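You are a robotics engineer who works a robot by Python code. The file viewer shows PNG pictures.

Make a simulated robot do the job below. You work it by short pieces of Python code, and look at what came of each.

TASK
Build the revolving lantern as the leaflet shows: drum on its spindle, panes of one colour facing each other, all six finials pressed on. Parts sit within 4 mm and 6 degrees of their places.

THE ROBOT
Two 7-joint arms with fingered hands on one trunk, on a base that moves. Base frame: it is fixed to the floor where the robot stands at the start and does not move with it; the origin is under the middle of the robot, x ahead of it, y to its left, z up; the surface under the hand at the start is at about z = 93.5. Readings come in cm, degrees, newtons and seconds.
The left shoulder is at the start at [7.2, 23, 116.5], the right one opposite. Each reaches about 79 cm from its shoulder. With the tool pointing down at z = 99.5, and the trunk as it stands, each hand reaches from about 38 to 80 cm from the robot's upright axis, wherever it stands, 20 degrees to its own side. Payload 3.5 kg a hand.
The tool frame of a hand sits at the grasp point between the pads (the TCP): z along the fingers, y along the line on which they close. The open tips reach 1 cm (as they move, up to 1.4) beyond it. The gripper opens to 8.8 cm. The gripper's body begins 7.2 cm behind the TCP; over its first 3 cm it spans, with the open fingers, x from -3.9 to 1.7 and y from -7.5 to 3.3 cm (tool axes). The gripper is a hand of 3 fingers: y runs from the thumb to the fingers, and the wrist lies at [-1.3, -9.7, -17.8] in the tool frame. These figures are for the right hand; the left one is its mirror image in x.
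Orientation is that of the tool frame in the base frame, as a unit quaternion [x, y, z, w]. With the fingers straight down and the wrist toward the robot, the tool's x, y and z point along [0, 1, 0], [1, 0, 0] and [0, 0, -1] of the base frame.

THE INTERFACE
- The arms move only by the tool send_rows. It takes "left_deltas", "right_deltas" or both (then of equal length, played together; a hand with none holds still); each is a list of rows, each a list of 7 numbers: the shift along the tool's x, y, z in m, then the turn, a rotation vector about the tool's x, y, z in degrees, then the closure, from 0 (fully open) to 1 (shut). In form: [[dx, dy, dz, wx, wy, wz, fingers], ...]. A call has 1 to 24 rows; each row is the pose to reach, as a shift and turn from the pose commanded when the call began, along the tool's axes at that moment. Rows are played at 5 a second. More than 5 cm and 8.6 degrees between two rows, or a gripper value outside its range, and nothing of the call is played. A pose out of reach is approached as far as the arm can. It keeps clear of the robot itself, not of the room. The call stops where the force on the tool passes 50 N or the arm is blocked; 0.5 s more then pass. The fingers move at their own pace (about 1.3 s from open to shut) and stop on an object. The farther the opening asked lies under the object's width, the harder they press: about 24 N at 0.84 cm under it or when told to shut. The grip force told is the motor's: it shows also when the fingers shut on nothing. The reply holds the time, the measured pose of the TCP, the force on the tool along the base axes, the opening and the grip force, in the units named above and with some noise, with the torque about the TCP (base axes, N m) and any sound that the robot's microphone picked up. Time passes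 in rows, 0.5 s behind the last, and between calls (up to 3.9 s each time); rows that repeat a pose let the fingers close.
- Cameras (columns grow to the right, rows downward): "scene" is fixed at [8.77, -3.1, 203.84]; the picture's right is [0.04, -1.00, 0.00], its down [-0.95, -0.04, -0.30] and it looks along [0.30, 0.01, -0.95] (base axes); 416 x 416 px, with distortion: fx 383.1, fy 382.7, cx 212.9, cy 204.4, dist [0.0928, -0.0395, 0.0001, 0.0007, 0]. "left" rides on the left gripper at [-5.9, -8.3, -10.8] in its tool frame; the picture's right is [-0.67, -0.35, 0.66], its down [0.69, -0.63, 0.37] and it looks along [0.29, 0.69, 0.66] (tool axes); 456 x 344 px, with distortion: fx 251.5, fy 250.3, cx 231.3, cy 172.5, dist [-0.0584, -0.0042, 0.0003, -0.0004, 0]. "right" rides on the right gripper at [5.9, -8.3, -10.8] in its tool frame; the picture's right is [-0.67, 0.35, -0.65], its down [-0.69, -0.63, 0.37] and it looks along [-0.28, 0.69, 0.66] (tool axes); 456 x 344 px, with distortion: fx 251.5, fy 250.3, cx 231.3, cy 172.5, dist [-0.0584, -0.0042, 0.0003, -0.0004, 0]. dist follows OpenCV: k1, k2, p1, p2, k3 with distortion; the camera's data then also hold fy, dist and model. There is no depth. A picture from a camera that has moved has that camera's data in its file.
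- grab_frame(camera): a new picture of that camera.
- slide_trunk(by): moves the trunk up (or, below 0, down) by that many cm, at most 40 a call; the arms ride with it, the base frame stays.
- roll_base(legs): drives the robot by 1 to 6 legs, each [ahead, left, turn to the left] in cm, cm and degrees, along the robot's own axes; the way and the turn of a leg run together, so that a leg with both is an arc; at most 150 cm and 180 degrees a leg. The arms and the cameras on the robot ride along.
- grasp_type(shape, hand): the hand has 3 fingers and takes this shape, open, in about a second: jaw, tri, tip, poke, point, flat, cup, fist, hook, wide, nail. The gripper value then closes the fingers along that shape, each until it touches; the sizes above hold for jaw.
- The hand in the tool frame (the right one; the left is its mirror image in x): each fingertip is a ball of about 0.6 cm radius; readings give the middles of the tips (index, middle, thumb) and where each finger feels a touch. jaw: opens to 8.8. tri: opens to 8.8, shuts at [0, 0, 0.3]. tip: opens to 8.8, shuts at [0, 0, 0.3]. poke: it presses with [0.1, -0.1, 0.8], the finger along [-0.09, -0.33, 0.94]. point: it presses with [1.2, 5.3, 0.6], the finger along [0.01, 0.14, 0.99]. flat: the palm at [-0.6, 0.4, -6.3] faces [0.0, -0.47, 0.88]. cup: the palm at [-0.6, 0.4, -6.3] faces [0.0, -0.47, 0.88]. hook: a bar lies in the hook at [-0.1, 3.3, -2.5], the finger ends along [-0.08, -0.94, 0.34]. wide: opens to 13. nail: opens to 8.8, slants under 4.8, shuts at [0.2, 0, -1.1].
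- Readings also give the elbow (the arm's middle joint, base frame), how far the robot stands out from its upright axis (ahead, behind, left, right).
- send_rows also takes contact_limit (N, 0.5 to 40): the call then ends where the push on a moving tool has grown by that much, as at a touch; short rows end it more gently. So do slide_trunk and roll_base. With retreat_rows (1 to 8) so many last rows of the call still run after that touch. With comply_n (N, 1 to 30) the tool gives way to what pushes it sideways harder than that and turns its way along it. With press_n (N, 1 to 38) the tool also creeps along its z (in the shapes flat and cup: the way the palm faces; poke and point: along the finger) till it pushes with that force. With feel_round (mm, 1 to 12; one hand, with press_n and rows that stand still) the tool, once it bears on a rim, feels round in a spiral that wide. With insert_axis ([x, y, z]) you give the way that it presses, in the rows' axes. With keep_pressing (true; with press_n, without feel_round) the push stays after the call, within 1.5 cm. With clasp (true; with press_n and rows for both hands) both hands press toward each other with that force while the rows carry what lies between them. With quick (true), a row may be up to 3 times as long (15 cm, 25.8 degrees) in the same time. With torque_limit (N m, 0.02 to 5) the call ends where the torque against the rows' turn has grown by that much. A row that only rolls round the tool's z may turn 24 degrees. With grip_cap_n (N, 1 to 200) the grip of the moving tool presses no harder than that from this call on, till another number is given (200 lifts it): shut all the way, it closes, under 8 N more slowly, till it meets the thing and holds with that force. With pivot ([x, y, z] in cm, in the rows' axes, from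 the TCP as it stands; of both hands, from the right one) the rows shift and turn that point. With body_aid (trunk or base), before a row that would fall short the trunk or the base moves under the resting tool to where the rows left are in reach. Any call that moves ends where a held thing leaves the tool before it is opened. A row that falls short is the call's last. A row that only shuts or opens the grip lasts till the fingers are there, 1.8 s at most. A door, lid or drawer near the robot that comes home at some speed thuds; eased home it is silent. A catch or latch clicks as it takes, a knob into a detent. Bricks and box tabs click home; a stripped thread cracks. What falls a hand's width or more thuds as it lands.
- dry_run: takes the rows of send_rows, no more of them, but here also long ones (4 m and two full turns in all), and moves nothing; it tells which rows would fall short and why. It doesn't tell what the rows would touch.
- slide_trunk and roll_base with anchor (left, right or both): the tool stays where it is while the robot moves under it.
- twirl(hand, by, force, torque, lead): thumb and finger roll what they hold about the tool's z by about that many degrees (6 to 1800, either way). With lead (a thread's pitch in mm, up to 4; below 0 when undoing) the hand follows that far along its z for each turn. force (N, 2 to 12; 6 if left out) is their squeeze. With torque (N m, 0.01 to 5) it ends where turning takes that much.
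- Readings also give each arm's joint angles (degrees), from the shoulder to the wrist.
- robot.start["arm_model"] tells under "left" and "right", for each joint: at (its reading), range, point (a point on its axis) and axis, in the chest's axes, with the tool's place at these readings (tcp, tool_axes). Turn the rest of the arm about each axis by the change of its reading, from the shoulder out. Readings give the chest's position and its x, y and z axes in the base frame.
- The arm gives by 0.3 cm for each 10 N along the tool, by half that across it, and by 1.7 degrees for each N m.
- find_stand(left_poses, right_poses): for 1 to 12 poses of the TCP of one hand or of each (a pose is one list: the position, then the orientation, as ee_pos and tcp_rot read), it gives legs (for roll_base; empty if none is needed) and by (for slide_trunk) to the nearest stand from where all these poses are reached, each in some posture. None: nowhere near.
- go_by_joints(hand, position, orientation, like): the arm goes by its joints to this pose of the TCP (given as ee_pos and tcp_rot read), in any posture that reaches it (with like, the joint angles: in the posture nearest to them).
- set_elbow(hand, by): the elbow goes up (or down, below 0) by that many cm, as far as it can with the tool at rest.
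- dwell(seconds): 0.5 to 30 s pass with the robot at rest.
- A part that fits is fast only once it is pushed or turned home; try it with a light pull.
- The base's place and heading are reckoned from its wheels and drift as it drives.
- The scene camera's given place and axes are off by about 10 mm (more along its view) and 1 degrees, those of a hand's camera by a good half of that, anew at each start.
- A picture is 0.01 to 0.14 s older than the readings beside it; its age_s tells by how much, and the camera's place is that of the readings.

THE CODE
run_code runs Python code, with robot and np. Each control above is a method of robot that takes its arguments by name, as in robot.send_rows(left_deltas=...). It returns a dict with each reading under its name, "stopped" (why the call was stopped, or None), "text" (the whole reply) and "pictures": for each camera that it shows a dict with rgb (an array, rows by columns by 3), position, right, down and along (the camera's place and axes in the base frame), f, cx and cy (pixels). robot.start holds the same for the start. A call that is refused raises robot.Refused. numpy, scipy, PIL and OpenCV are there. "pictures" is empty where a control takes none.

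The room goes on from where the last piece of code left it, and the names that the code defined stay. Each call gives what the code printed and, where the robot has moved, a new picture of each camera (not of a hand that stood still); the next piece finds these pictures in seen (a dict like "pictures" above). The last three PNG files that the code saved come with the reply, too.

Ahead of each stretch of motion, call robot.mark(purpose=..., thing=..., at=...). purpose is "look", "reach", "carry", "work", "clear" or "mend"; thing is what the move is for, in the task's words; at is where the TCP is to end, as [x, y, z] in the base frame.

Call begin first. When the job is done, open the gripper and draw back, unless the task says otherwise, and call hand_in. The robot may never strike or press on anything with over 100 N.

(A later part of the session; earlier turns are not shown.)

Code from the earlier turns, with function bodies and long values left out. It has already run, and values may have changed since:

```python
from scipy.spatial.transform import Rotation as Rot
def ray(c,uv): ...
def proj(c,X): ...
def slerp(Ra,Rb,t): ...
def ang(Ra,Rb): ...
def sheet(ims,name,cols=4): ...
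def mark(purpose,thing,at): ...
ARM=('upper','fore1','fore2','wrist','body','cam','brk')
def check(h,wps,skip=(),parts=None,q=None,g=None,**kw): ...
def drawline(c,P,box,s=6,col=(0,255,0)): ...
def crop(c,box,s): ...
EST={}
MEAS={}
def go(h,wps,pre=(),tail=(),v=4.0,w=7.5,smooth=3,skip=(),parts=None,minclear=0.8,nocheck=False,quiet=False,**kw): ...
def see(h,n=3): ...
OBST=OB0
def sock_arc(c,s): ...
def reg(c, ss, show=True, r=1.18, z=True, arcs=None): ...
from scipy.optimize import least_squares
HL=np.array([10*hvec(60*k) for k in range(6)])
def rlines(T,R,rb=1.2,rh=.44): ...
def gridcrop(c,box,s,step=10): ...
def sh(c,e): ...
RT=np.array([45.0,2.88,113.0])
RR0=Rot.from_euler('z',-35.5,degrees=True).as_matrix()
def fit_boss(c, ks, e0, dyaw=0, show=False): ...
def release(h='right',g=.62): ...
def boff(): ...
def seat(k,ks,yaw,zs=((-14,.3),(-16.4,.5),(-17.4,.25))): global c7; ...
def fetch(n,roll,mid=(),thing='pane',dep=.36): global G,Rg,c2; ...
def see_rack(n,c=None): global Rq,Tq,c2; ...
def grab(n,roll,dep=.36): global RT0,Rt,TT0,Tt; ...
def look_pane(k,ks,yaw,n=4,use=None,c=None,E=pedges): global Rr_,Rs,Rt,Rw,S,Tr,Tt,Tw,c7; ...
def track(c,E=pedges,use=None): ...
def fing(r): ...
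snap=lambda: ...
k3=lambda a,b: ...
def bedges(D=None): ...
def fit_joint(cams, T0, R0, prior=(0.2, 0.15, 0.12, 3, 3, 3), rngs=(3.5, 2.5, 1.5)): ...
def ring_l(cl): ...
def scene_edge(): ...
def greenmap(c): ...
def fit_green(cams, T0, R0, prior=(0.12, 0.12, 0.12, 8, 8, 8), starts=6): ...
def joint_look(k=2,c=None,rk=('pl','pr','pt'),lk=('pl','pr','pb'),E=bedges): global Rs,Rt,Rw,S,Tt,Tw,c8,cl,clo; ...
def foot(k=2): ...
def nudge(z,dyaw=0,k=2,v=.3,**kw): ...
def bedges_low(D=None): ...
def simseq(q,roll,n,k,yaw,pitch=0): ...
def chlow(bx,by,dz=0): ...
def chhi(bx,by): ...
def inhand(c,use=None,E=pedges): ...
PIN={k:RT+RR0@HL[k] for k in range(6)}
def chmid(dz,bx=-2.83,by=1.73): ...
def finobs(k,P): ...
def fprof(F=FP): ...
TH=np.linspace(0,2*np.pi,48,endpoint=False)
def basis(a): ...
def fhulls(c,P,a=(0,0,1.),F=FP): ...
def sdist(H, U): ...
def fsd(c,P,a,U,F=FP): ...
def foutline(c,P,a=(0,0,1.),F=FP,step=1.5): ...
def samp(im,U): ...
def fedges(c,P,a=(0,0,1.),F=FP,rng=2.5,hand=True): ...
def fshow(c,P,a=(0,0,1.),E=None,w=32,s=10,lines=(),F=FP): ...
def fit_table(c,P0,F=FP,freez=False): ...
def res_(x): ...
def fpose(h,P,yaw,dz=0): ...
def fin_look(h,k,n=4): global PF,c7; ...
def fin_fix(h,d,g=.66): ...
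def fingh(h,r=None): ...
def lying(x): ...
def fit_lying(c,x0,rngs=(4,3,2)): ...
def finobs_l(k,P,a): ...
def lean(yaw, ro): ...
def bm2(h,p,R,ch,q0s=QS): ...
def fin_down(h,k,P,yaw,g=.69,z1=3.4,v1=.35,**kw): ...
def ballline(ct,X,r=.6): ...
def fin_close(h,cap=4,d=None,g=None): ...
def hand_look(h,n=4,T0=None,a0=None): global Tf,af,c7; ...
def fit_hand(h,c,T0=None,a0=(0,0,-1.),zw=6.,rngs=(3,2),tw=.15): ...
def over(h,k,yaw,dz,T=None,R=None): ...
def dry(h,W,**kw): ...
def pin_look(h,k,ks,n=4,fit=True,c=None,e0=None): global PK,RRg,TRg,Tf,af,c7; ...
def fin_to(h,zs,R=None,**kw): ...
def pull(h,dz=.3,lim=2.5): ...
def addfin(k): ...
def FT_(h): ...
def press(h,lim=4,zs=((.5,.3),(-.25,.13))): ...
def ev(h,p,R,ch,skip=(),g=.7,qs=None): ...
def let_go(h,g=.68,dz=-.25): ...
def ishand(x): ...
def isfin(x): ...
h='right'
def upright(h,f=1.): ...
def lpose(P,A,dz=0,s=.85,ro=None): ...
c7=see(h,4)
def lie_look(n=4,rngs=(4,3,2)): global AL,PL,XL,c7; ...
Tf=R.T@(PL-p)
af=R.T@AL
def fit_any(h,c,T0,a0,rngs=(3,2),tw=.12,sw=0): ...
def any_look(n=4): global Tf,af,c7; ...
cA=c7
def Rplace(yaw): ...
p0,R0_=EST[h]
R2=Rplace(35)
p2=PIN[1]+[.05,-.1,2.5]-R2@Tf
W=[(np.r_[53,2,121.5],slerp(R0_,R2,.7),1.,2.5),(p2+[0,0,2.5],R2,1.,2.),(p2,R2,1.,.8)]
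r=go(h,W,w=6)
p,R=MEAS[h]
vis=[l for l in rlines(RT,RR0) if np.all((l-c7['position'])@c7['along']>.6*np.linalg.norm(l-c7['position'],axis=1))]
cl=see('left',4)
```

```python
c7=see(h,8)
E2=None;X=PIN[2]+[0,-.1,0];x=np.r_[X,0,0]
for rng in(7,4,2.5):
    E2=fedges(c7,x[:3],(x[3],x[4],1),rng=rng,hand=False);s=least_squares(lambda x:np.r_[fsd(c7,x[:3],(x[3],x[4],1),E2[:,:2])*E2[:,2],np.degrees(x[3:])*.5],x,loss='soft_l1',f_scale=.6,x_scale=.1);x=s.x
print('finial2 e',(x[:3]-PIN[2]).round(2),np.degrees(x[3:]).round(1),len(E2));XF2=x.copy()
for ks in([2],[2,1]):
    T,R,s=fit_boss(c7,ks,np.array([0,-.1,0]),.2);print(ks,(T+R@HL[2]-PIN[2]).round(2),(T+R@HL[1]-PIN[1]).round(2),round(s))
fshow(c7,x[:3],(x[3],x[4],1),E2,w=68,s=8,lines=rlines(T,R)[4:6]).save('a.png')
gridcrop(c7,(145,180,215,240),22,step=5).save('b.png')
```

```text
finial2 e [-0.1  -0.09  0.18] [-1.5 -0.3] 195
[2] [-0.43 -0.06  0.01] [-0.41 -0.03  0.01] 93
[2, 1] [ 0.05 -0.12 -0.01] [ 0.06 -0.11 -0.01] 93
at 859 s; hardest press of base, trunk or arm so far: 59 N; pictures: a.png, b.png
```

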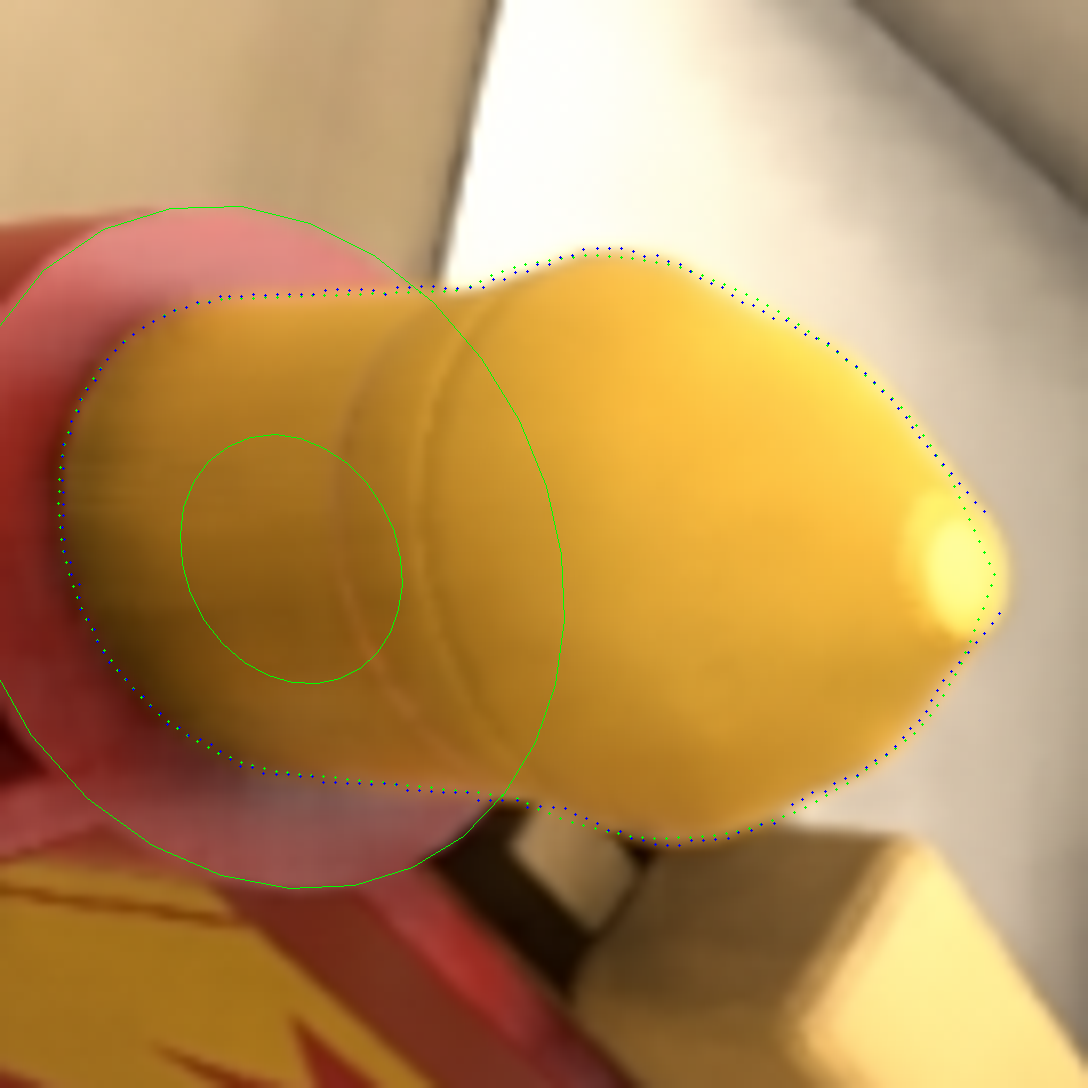

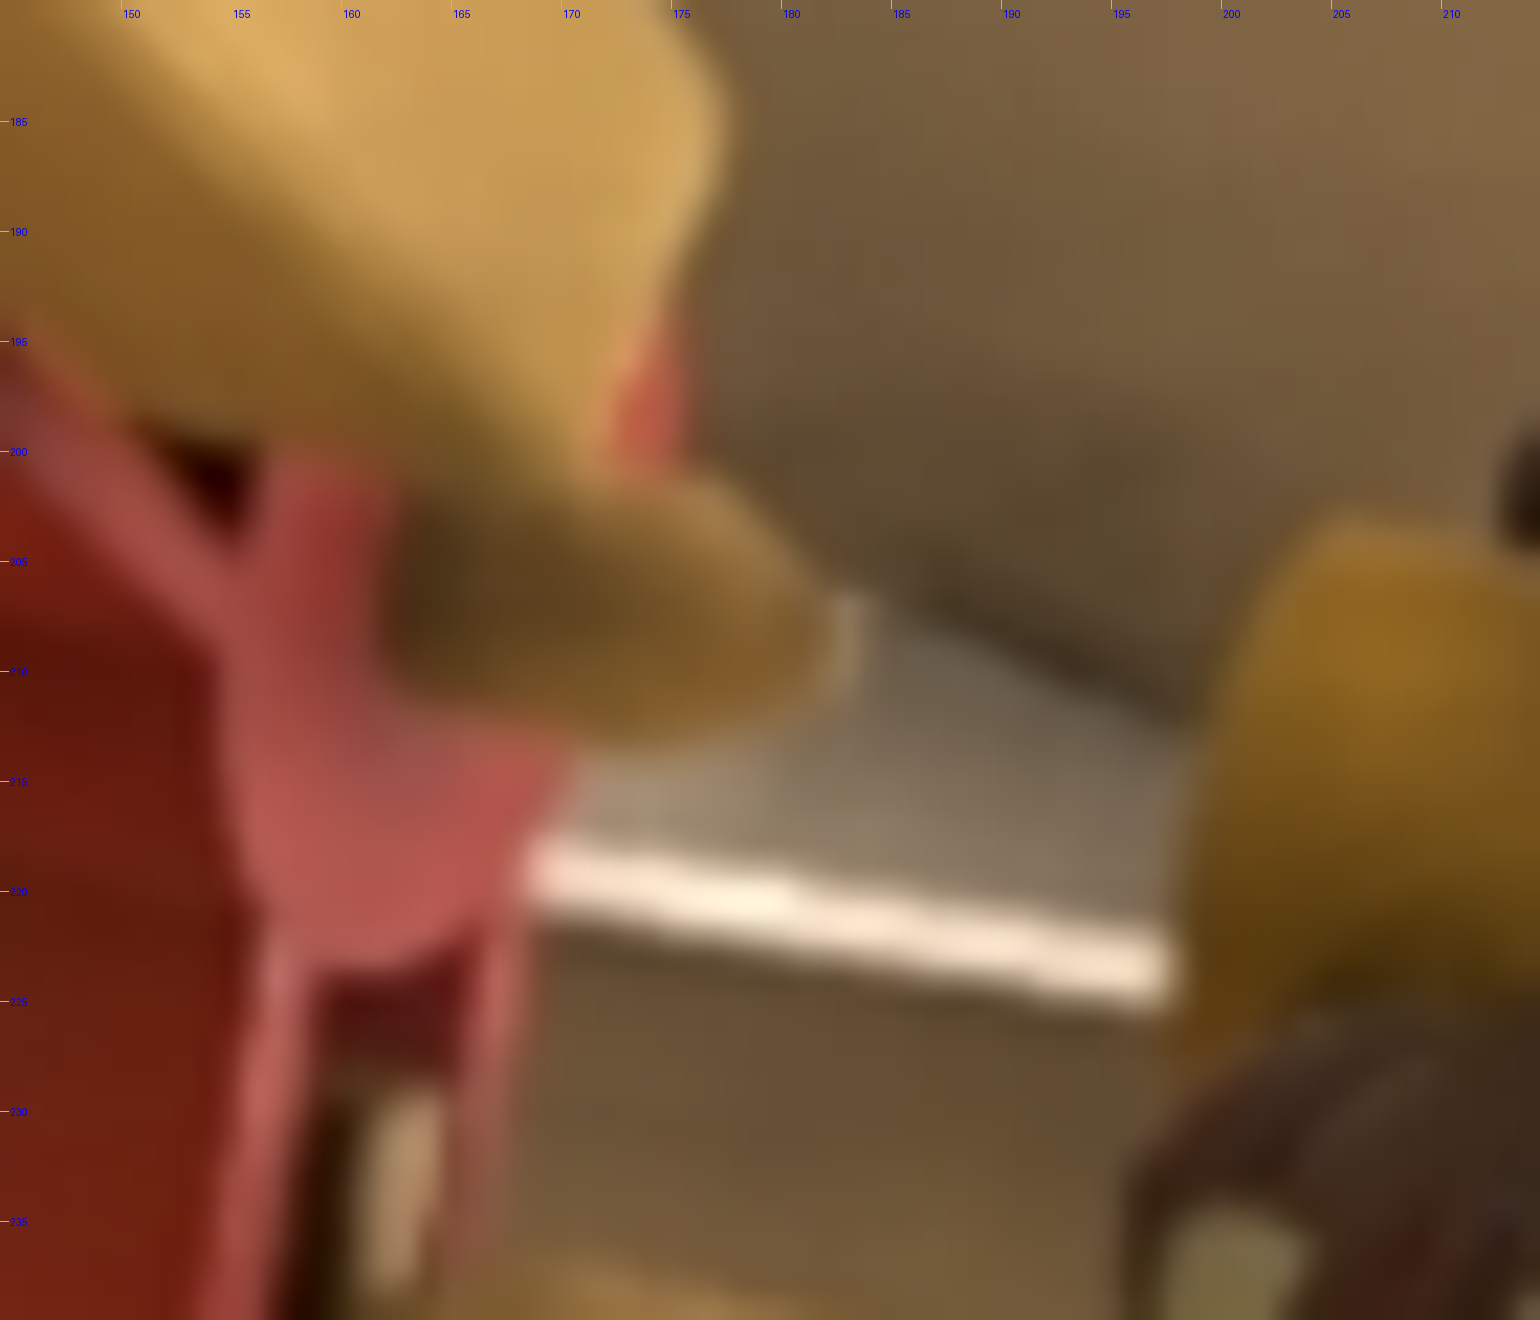

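```python
def pin1(uv_tip,e):
    v=ray(c7,[uv_tip])[0];o=c7['position'];X=PIN[1]+e;t=((X-o)[:2]@v[:2])/(v[:2]@v[:2]);P_=o+t*v
    print('  pin point',P_.round(2),'vs ring',(P_-X).round(2));return np.r_[P_[:2],X[2]]
T,R_,s=fit_boss(c7,[2,1],np.array([0,-.1,0]),.2);e=T+R_@HL[1]-PIN[1]
PK=pin1((183.0,208.7),e);pin1((165.2,204.9),e)
Tf,af,E,ct=fit_any(h,c7,Tf,af);p,R=MEAS[h];print('base-pin',(p+R@Tf-PK).round(2),'lean',np.degrees(R@af)[:2].round(1))
cl=see('left',6);co,el=reg(cl,[2,3],arcs=[sock_arc(cl,2),sock_arc(cl,3)])
sheet([fshow(co,p+R@Tf-e,R@af,w=25,s=18,lines=[np.array([PIN[1],PIN[1]+[0,0,1.2]])]),fshow(co,PIN[2],(0,0,1.),w=25,s=18)],'a.png',2)
print(R@ct['position'],np.degrees(np.arctan2(*(p+R@Tf-c7['position'])[1::-1])))
```

```text
pin point [ 54.16   6.92 114.16] vs ring [0.   0.01 1.18]
  pin point [ 54.15   6.9  112.93] vs ring [-0.   -0.01 -0.05]
  in hand [ 0.69 -0.18  0.79] roll 45.3 skew 3.9 grip at 0.82 off y -0.03 off line -0.10 n 49 rms 0.42
base-pin [-0.16 -0.14  2.57] lean [ 2.4 -0.5]
  reg [0.   0.09 0.07] 23.5
[-13.57   4.62   3.9 ] -19.35147679412046
at 859 s; hardest press of base, trunk or arm so far: 59 N; pictures: a.png
```

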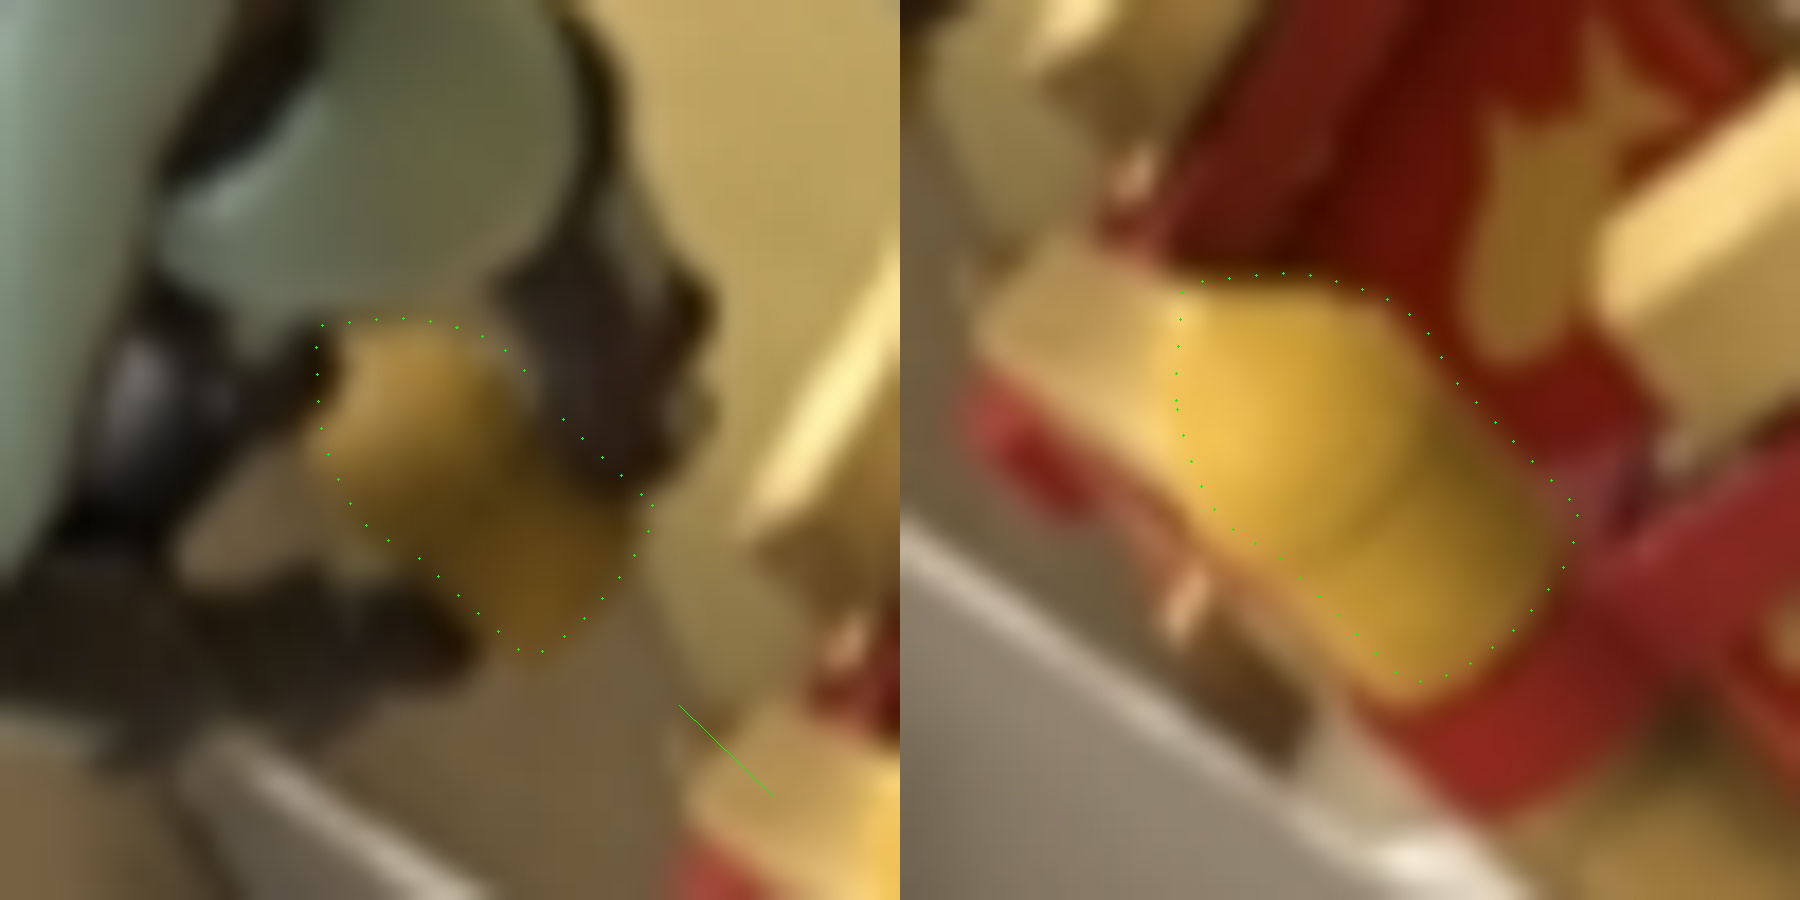

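```python
Tf=Tf+.05*(Tf-ct['position'])/np.linalg.norm(Tf-ct['position'])
mark('mend','finial',PK+[0,0,2.6])
r=fin_to(h,[(1.6,.3)],R=upright(h,.6),contact_limit=2.5,smooth=2);fingh(h,r)
c7=see(h,8);Tf,af,E,ct=fit_any(h,c7,Tf,af);p,R=MEAS[h]
T,R_,s=fit_boss(c7,[2,1],np.array([0.05,-.1,0]),.2);e=T+R_@HL[1]-PIN[1];PK=PIN[1]+e;print('e',e.round(2),s,'base-pin',(p+R@Tf-PK).round(2),'lean',np.degrees(R@af)[:2].round(1))
pl=[PK+[0,0,z]+r_*np.c_[np.cos(np.r_[TH,0]),np.sin(np.r_[TH,0]),np.zeros(49)] for z,r_ in((0,1.2),(0,.4),(1.18,.15))]
fshow(c7,p+R@Tf,R@af,E,w=62,s=11,lines=pl).save('a.png')
vis=[l for l in rlines(T,R_) if np.all((l-c7['position'])@c7['along']>.5*np.linalg.norm(l-c7['position'],axis=1))]
drawline(c7,vis,(0,0,300,344),4).save('b.png')
```

```text
t 860.2 stop: - | at [ 54.37   7.34 115.46] err [ 0.19  0.29 -0.2 ] F [-0.4, 0.0, 0.0] open 1.11 gf 3.9 touch [[0.1, 0.75, 0.37], None, [0.03, -0.81, 0.15]]
   860.2 open 1.11 gf 3.9 [[0.07, 1.13, 0.39], [-0.7, -0.24, -4.6], [0.0, -1.43, 0.18]] [[0.1, 0.75, 0.37], None, [0.03, -0.81, 0.15]]
  in hand [ 0.67 -0.14  0.8 ] roll 46.5 skew 2.2 grip at 0.81 off y -0.04 off line -0.10 n 50 rms 0.43
e [-0.34  0.24  0.12] 68.59538206221667 base-pin [ 0.59 -0.04  1.29] lean [-0.9 -0. ]
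at 860 s; hardest press of base, trunk or arm so far: 59 N; pictures: scene, right, a.png, b.png
```

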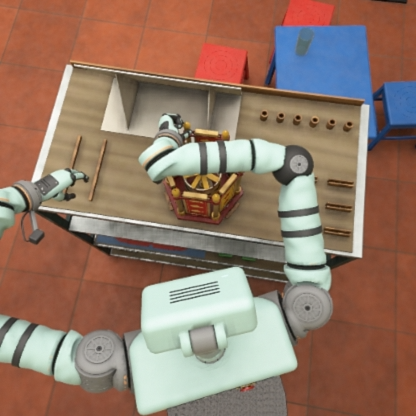

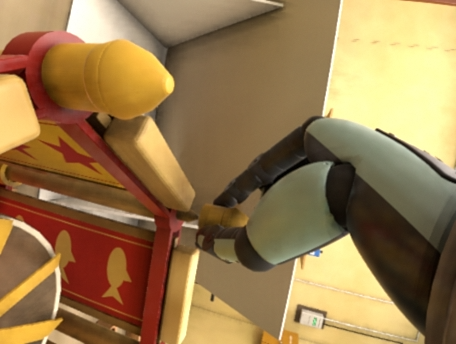

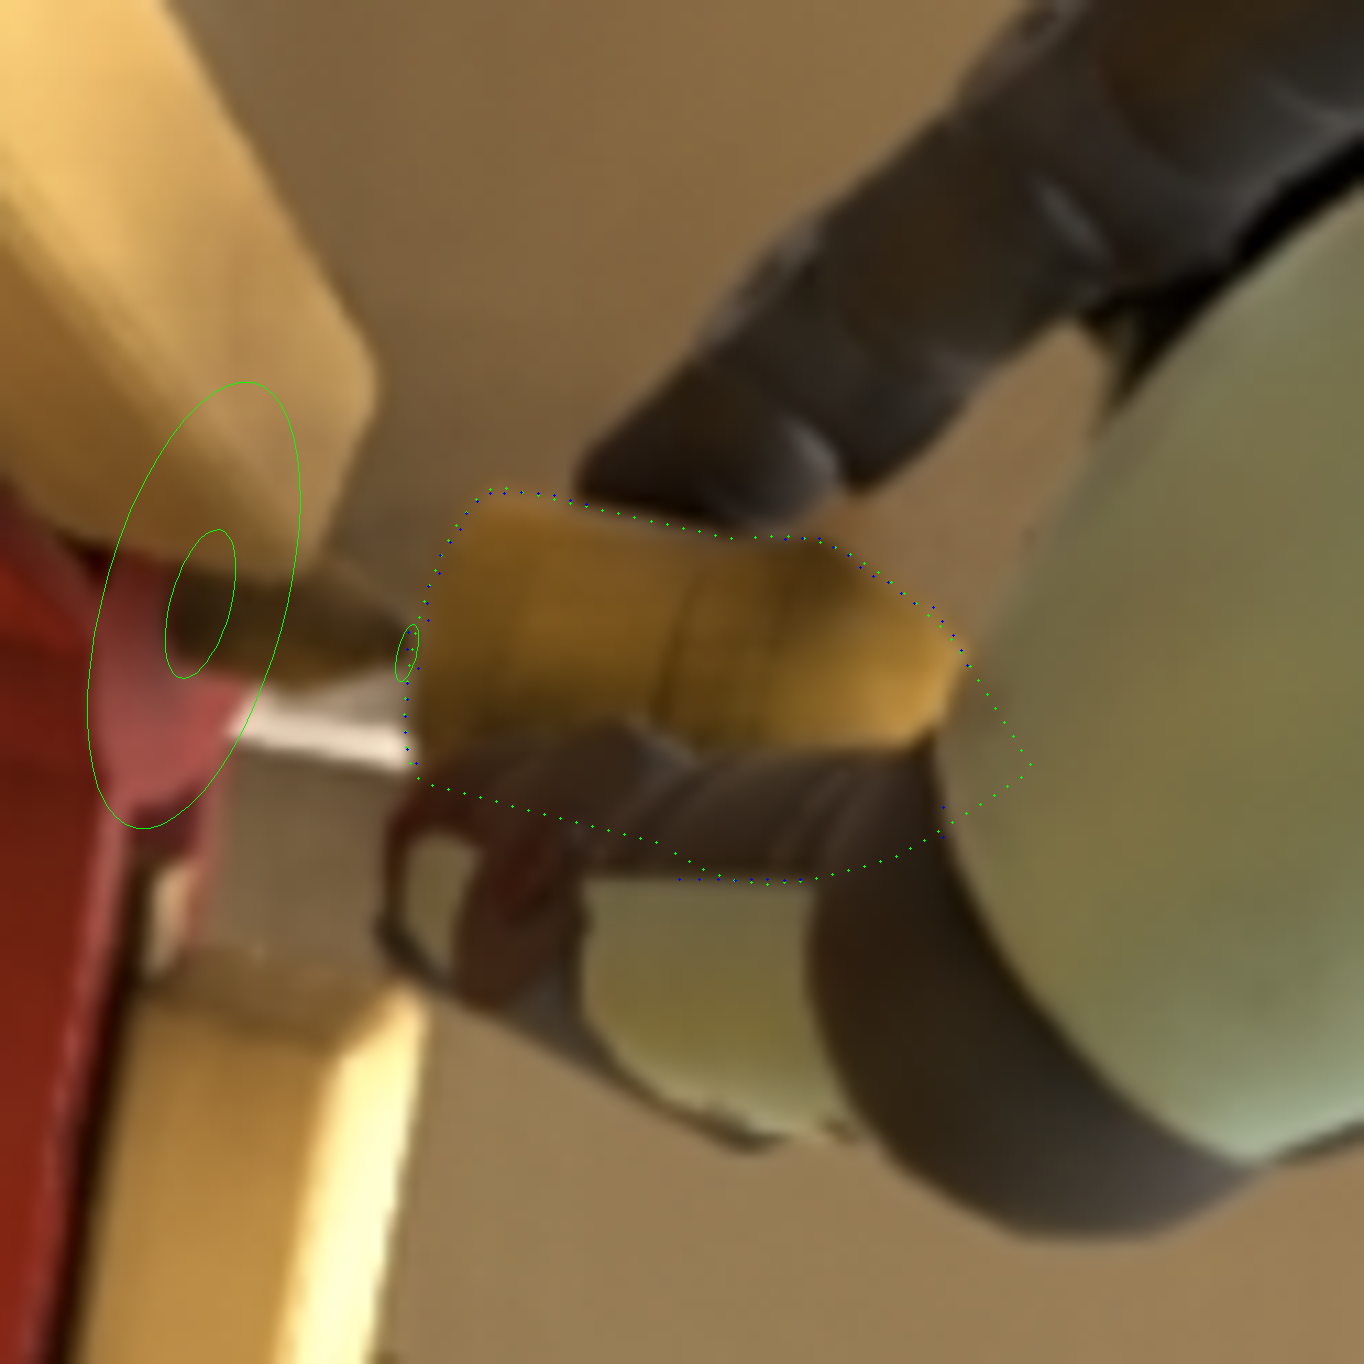

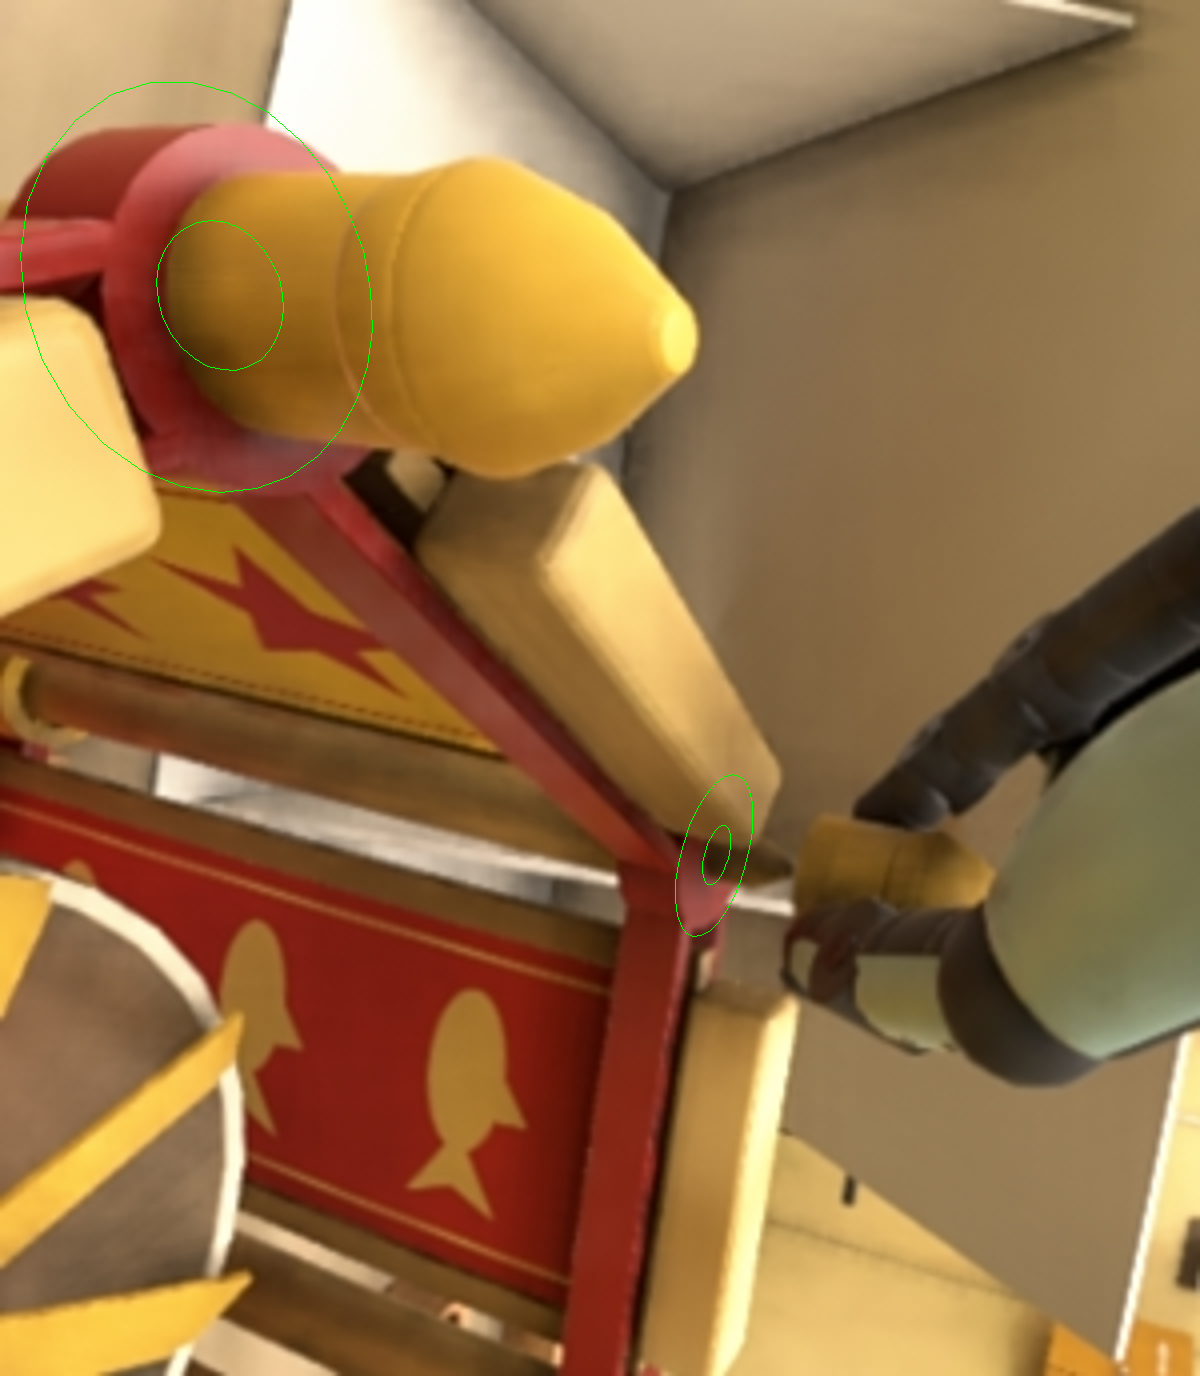

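```python
def fit_f(c,X,rngs=(9,5,2.5)):
    x=np.r_[X,-.026,-.005]
    for rng in rngs:
        E2=fedges(c,x[:3],(x[3],x[4],1),rng=rng,hand=False);s=least_squares(lambda x:np.r_[fsd(c,x[:3],(x[3],x[4],1),E2[:,:2])*E2[:,2],np.degrees(x[3:])*.5],x,loss='soft_l1',f_scale=.6,x_scale=.1);x=s.x
    return x,E2
x,E2=fit_f(c7,XF2[:3]+[.1,.15,0]);de=x[:3]-XF2[:3];print('shift from finial 2',de.round(2),np.degrees(x[3:]).round(1))
e1=np.array([.06,-.11,-.01])+de;print('e',e1.round(2))
T,R_,s=fit_boss(c7,[2,1],e1,.2);print('ring',(T+R_@HL[1]-PIN[1]).round(2),s)
uv=proj(c7,p+R@Tf+1.3*R@af)[0];box0=np.array([int(uv[0])-62,int(uv[1])-62]);tip=box0+(np.array([408,655])+.5)/11-.5;print(tip)
PK=pin1(tip,e1);print('base-pin',(p+R@Tf-PK).round(2))
pl=[PK+[0,0,z]+r_*np.c_[np.cos(np.r_[TH,0]),np.sin(np.r_[TH,0]),np.zeros(49)] for z,r_ in((0,1.2),(0,.4),(1.18,.15))]
sheet([fshow(c7,x[:3],(x[3],x[4],1),E2,w=75,s=6,lines=[PIN[2]+e1+1.2*np.c_[np.cos(TH),np.sin(TH),0*TH]]),fshow(c7,p+R@Tf,R@af,E,w=62,s=7,lines=pl)],'a.png',2)
cl=see('left',6);fshow(sh(cl,el),p+R@Tf-e1,R@af,w=25,s=18,lines=[np.array([PIN[1],PIN[1]+[0,0,1.2]])]).save('b.png')
```

```text
shift from finial 2 [ 0.13  0.27 -0.09] [-0.9 -0.1]
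e [ 0.19  0.16 -0.1 ]
ring [ 0.25  0.17 -0.1 ] 70.32945104819862
[197.64 218.09]
  pin point [ 54.25   7.08 114.12] vs ring [-0.04 -0.11  1.22]
base-pin [0.1  0.15 1.51]
at 860 s; hardest press of base, trunk or arm so far: 59 N; pictures: a.png, b.png
```

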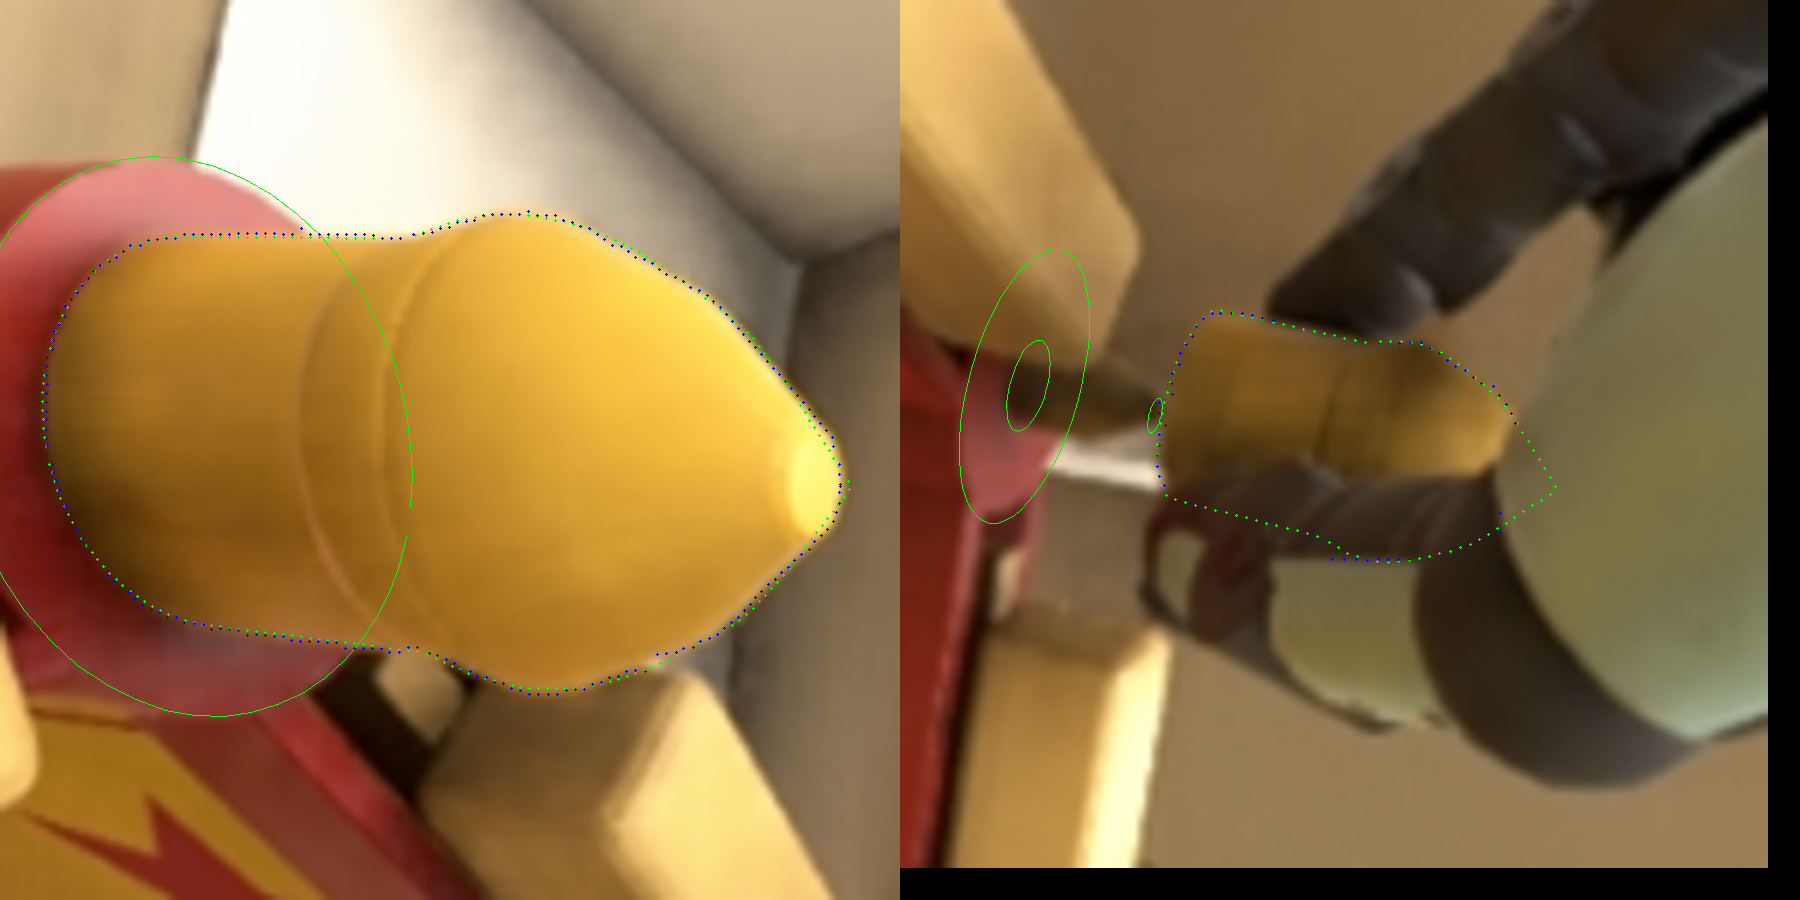

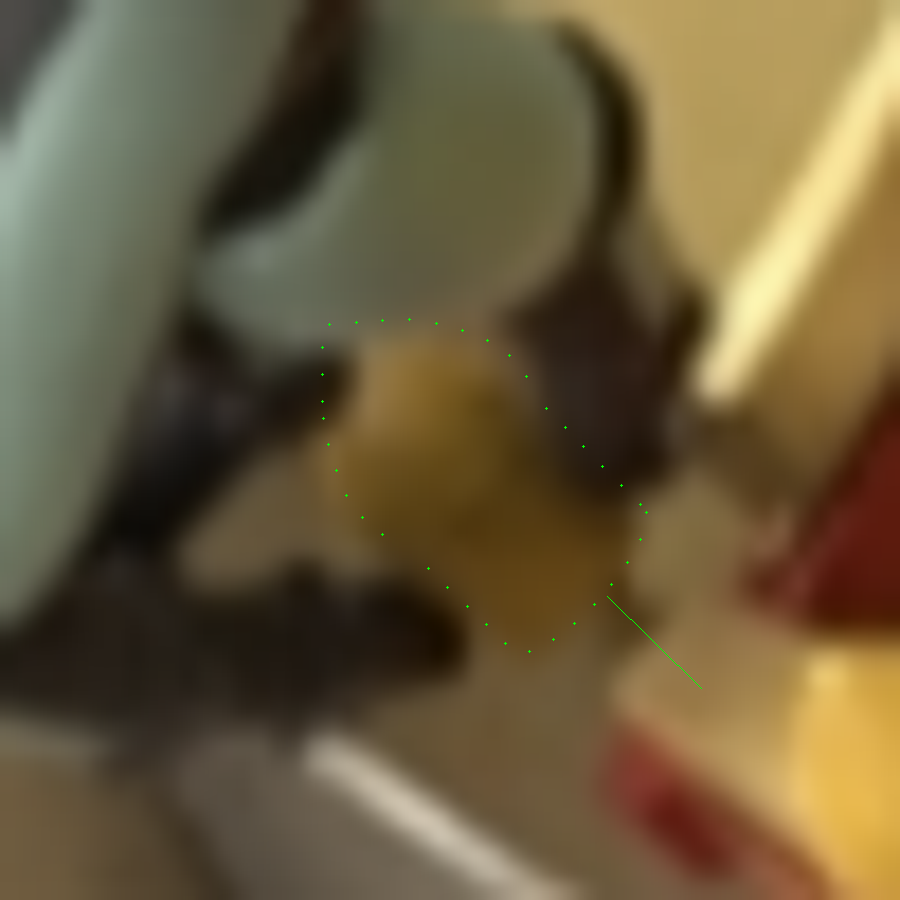

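```python
PK=PK+[-.02,.03,0];cA=c7
mark('mend','finial',PK+[0,0,1.7])
r=fin_to(h,[(1.35,.12),(.7,.15)],contact_limit=2.,smooth=1,tail=(1.,1.));fingh(h,r);print(r.get('right_mean force'))
c7=see(h,6);Tf,af,E,ct=fit_any(h,c7,Tf,af);p,R=MEAS[h]
sheet([crop(cA,(160,170,260,270),9),crop(c7,(160,170,260,270),9)],'a.png',2)
x,E2=fit_f(c7,x[:3]);e1=np.array([.06,-.11,-.01])+x[:3]-XF2[:3];print('e',e1.round(2),'base-pin',(p+R@Tf-PIN[1]-e1-[-.02,-.05,0]).round(2),'lean',np.degrees(R@af)[:2].round(1))
```

```text
t 862.2 stop: - | at [ 54.15   6.97 114.76] err [-0.1  -0.25  0.11] F [0.0, -0.1, 0.1] open 1.16 gf 3.9 touch [[0.0, 0.63, 0.34], None, [0.13, -1.0, 0.32]]
   862.2 open 1.16 gf 3.9 [[-0.04, 1.0, 0.3], [-0.7, -0.24, -4.6], [0.08, -1.45, 0.29]] [[0.0, 0.63, 0.34], None, [0.13, -1.0, 0.32]]
[-0.79, 0.04, 0.08]
  in hand [ 0.76 -0.28  0.87] roll 40.1 skew 7.4 grip at 0.94 off y -0.06 off line -0.03 n 33 rms 0.52
e [ 0.19 -0.17 -0.03] base-pin [-0.27 -0.01  0.61] lean [ 7.  -2.2]
at 862 s; hardest press of base, trunk or arm so far: 59 N; pictures: scene, right, a.png
```

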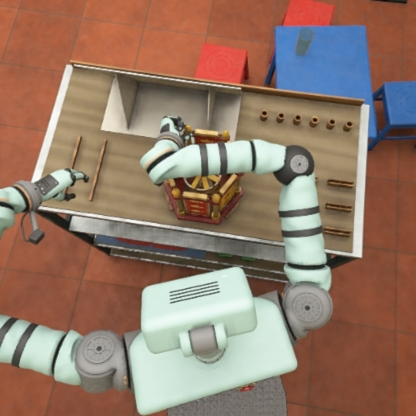

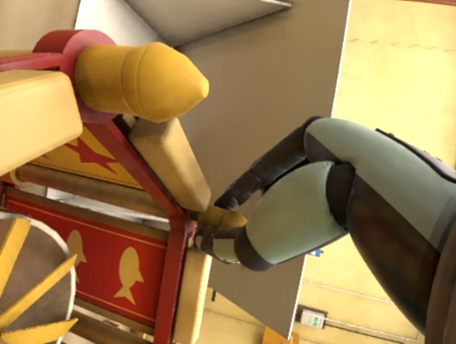

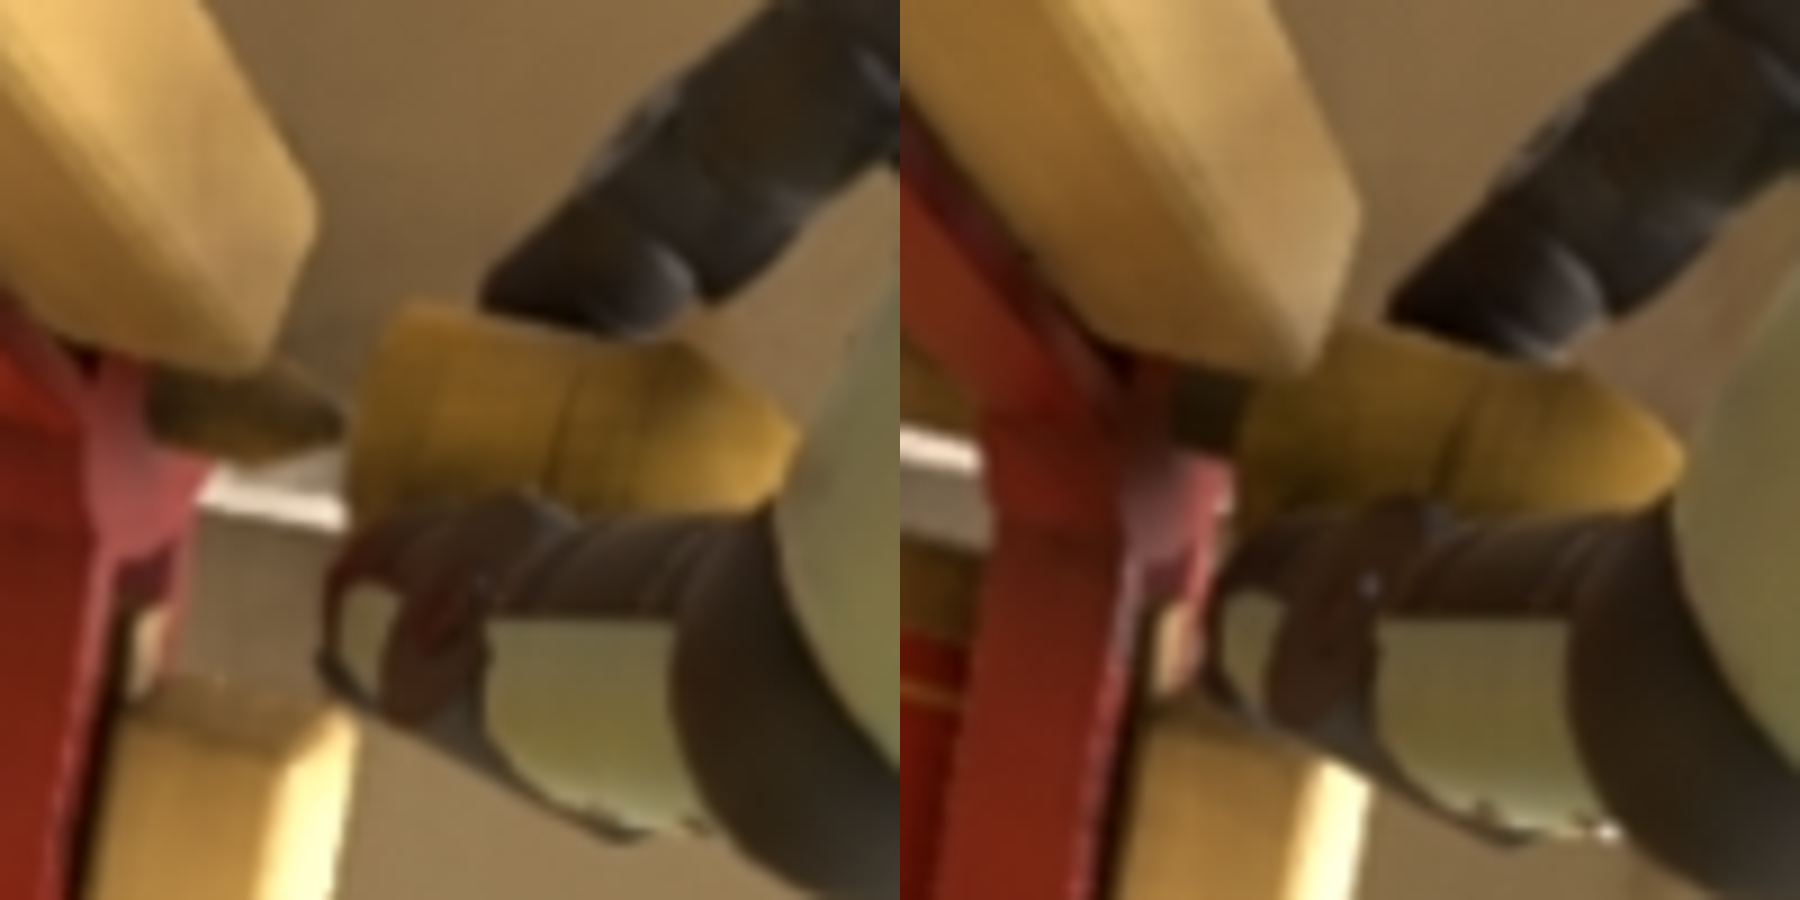

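```python
p,R=MEAS[h];EST[h]=MEAS[h];sh_=np.array([-.08,.1,0])
mark('work','finial',p+sh_-[0,0,.8])
r=go(h,[(p+sh_-[0,0,.25],R,1.,.12),(p+sh_-[0,0,.98],R,1.,.13)],nocheck=True,contact_limit=4,smooth=1,tail=(1.,1.));fingh(h,r);print(r.get('right_mean force'),r['hardest press of base, trunk or arm so far'])
cA=see(h,6);cl=see('left',4)
sheet([crop(cA,(160,170,260,270),9),crop(cl,(215,35,315,135),9)],'a.png',2)
```

```text
t 864.4 stop: - | at [ 54.22   7.24 113.77] err [ 0.15  0.16 -0.  ] F [0.8, -0.1, 1.7] open 1.27 gf 4.4 touch [[0.03, 0.7, 0.4], None, [-0.03, -0.98, 0.22]]
  | heard: snap
   864.4 open 1.27 gf 4.4 [[0.01, 0.94, 0.39], [-0.7, -0.24, -4.6], [-0.17, -1.5, 0.24]] [[0.03, 0.7, 0.4], None, [-0.03, -0.98, 0.22]]
[0.36, -0.03, 2.31] 59 N
at 864 s; hardest press of base, trunk or arm so far: 59 N; pictures: scene, right, a.png
```

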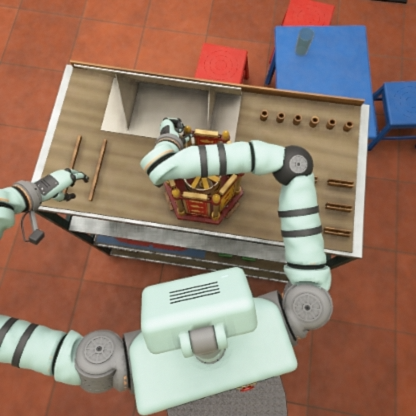

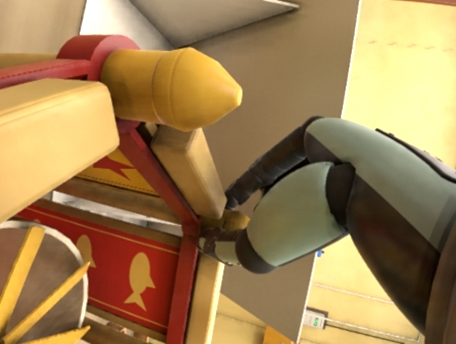

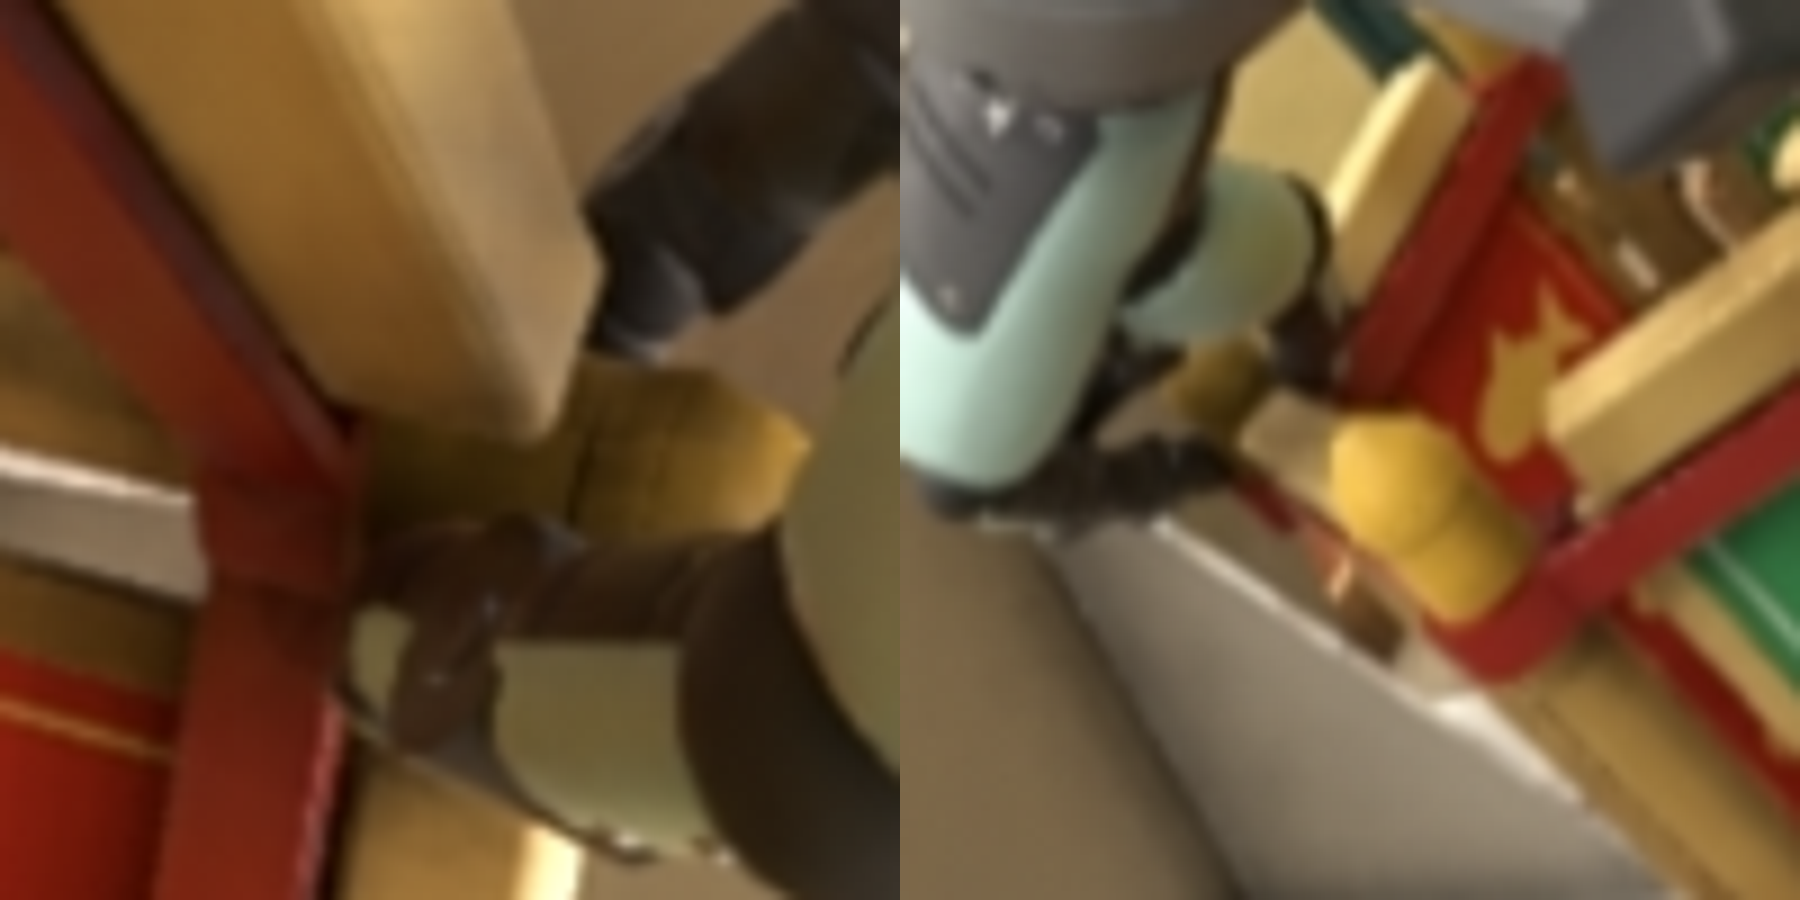

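```python
r=pull(h,.55)
c7=see(h,6);sheet([crop(cA,(160,170,260,270),9),crop(c7,(160,170,260,270),9)],'a.png',2)
```

```text
pull: rose [-0.01 -0.11  0.42] stop - F [0.7, 0.4, -2.1] mean [-0.6, 0.74, -1.14] []
   865.4 open 1.27 gf 4.0 [[0.01, 0.94, 0.39], [-0.7, -0.24, -4.6], [0.06, -1.49, 0.25]] [[0.06, 0.82, 0.43], None, [-0.06, -0.93, 0.22]]
at 865 s; hardest press of base, trunk or arm so far: 59 N; pictures: scene, right, a.png
```

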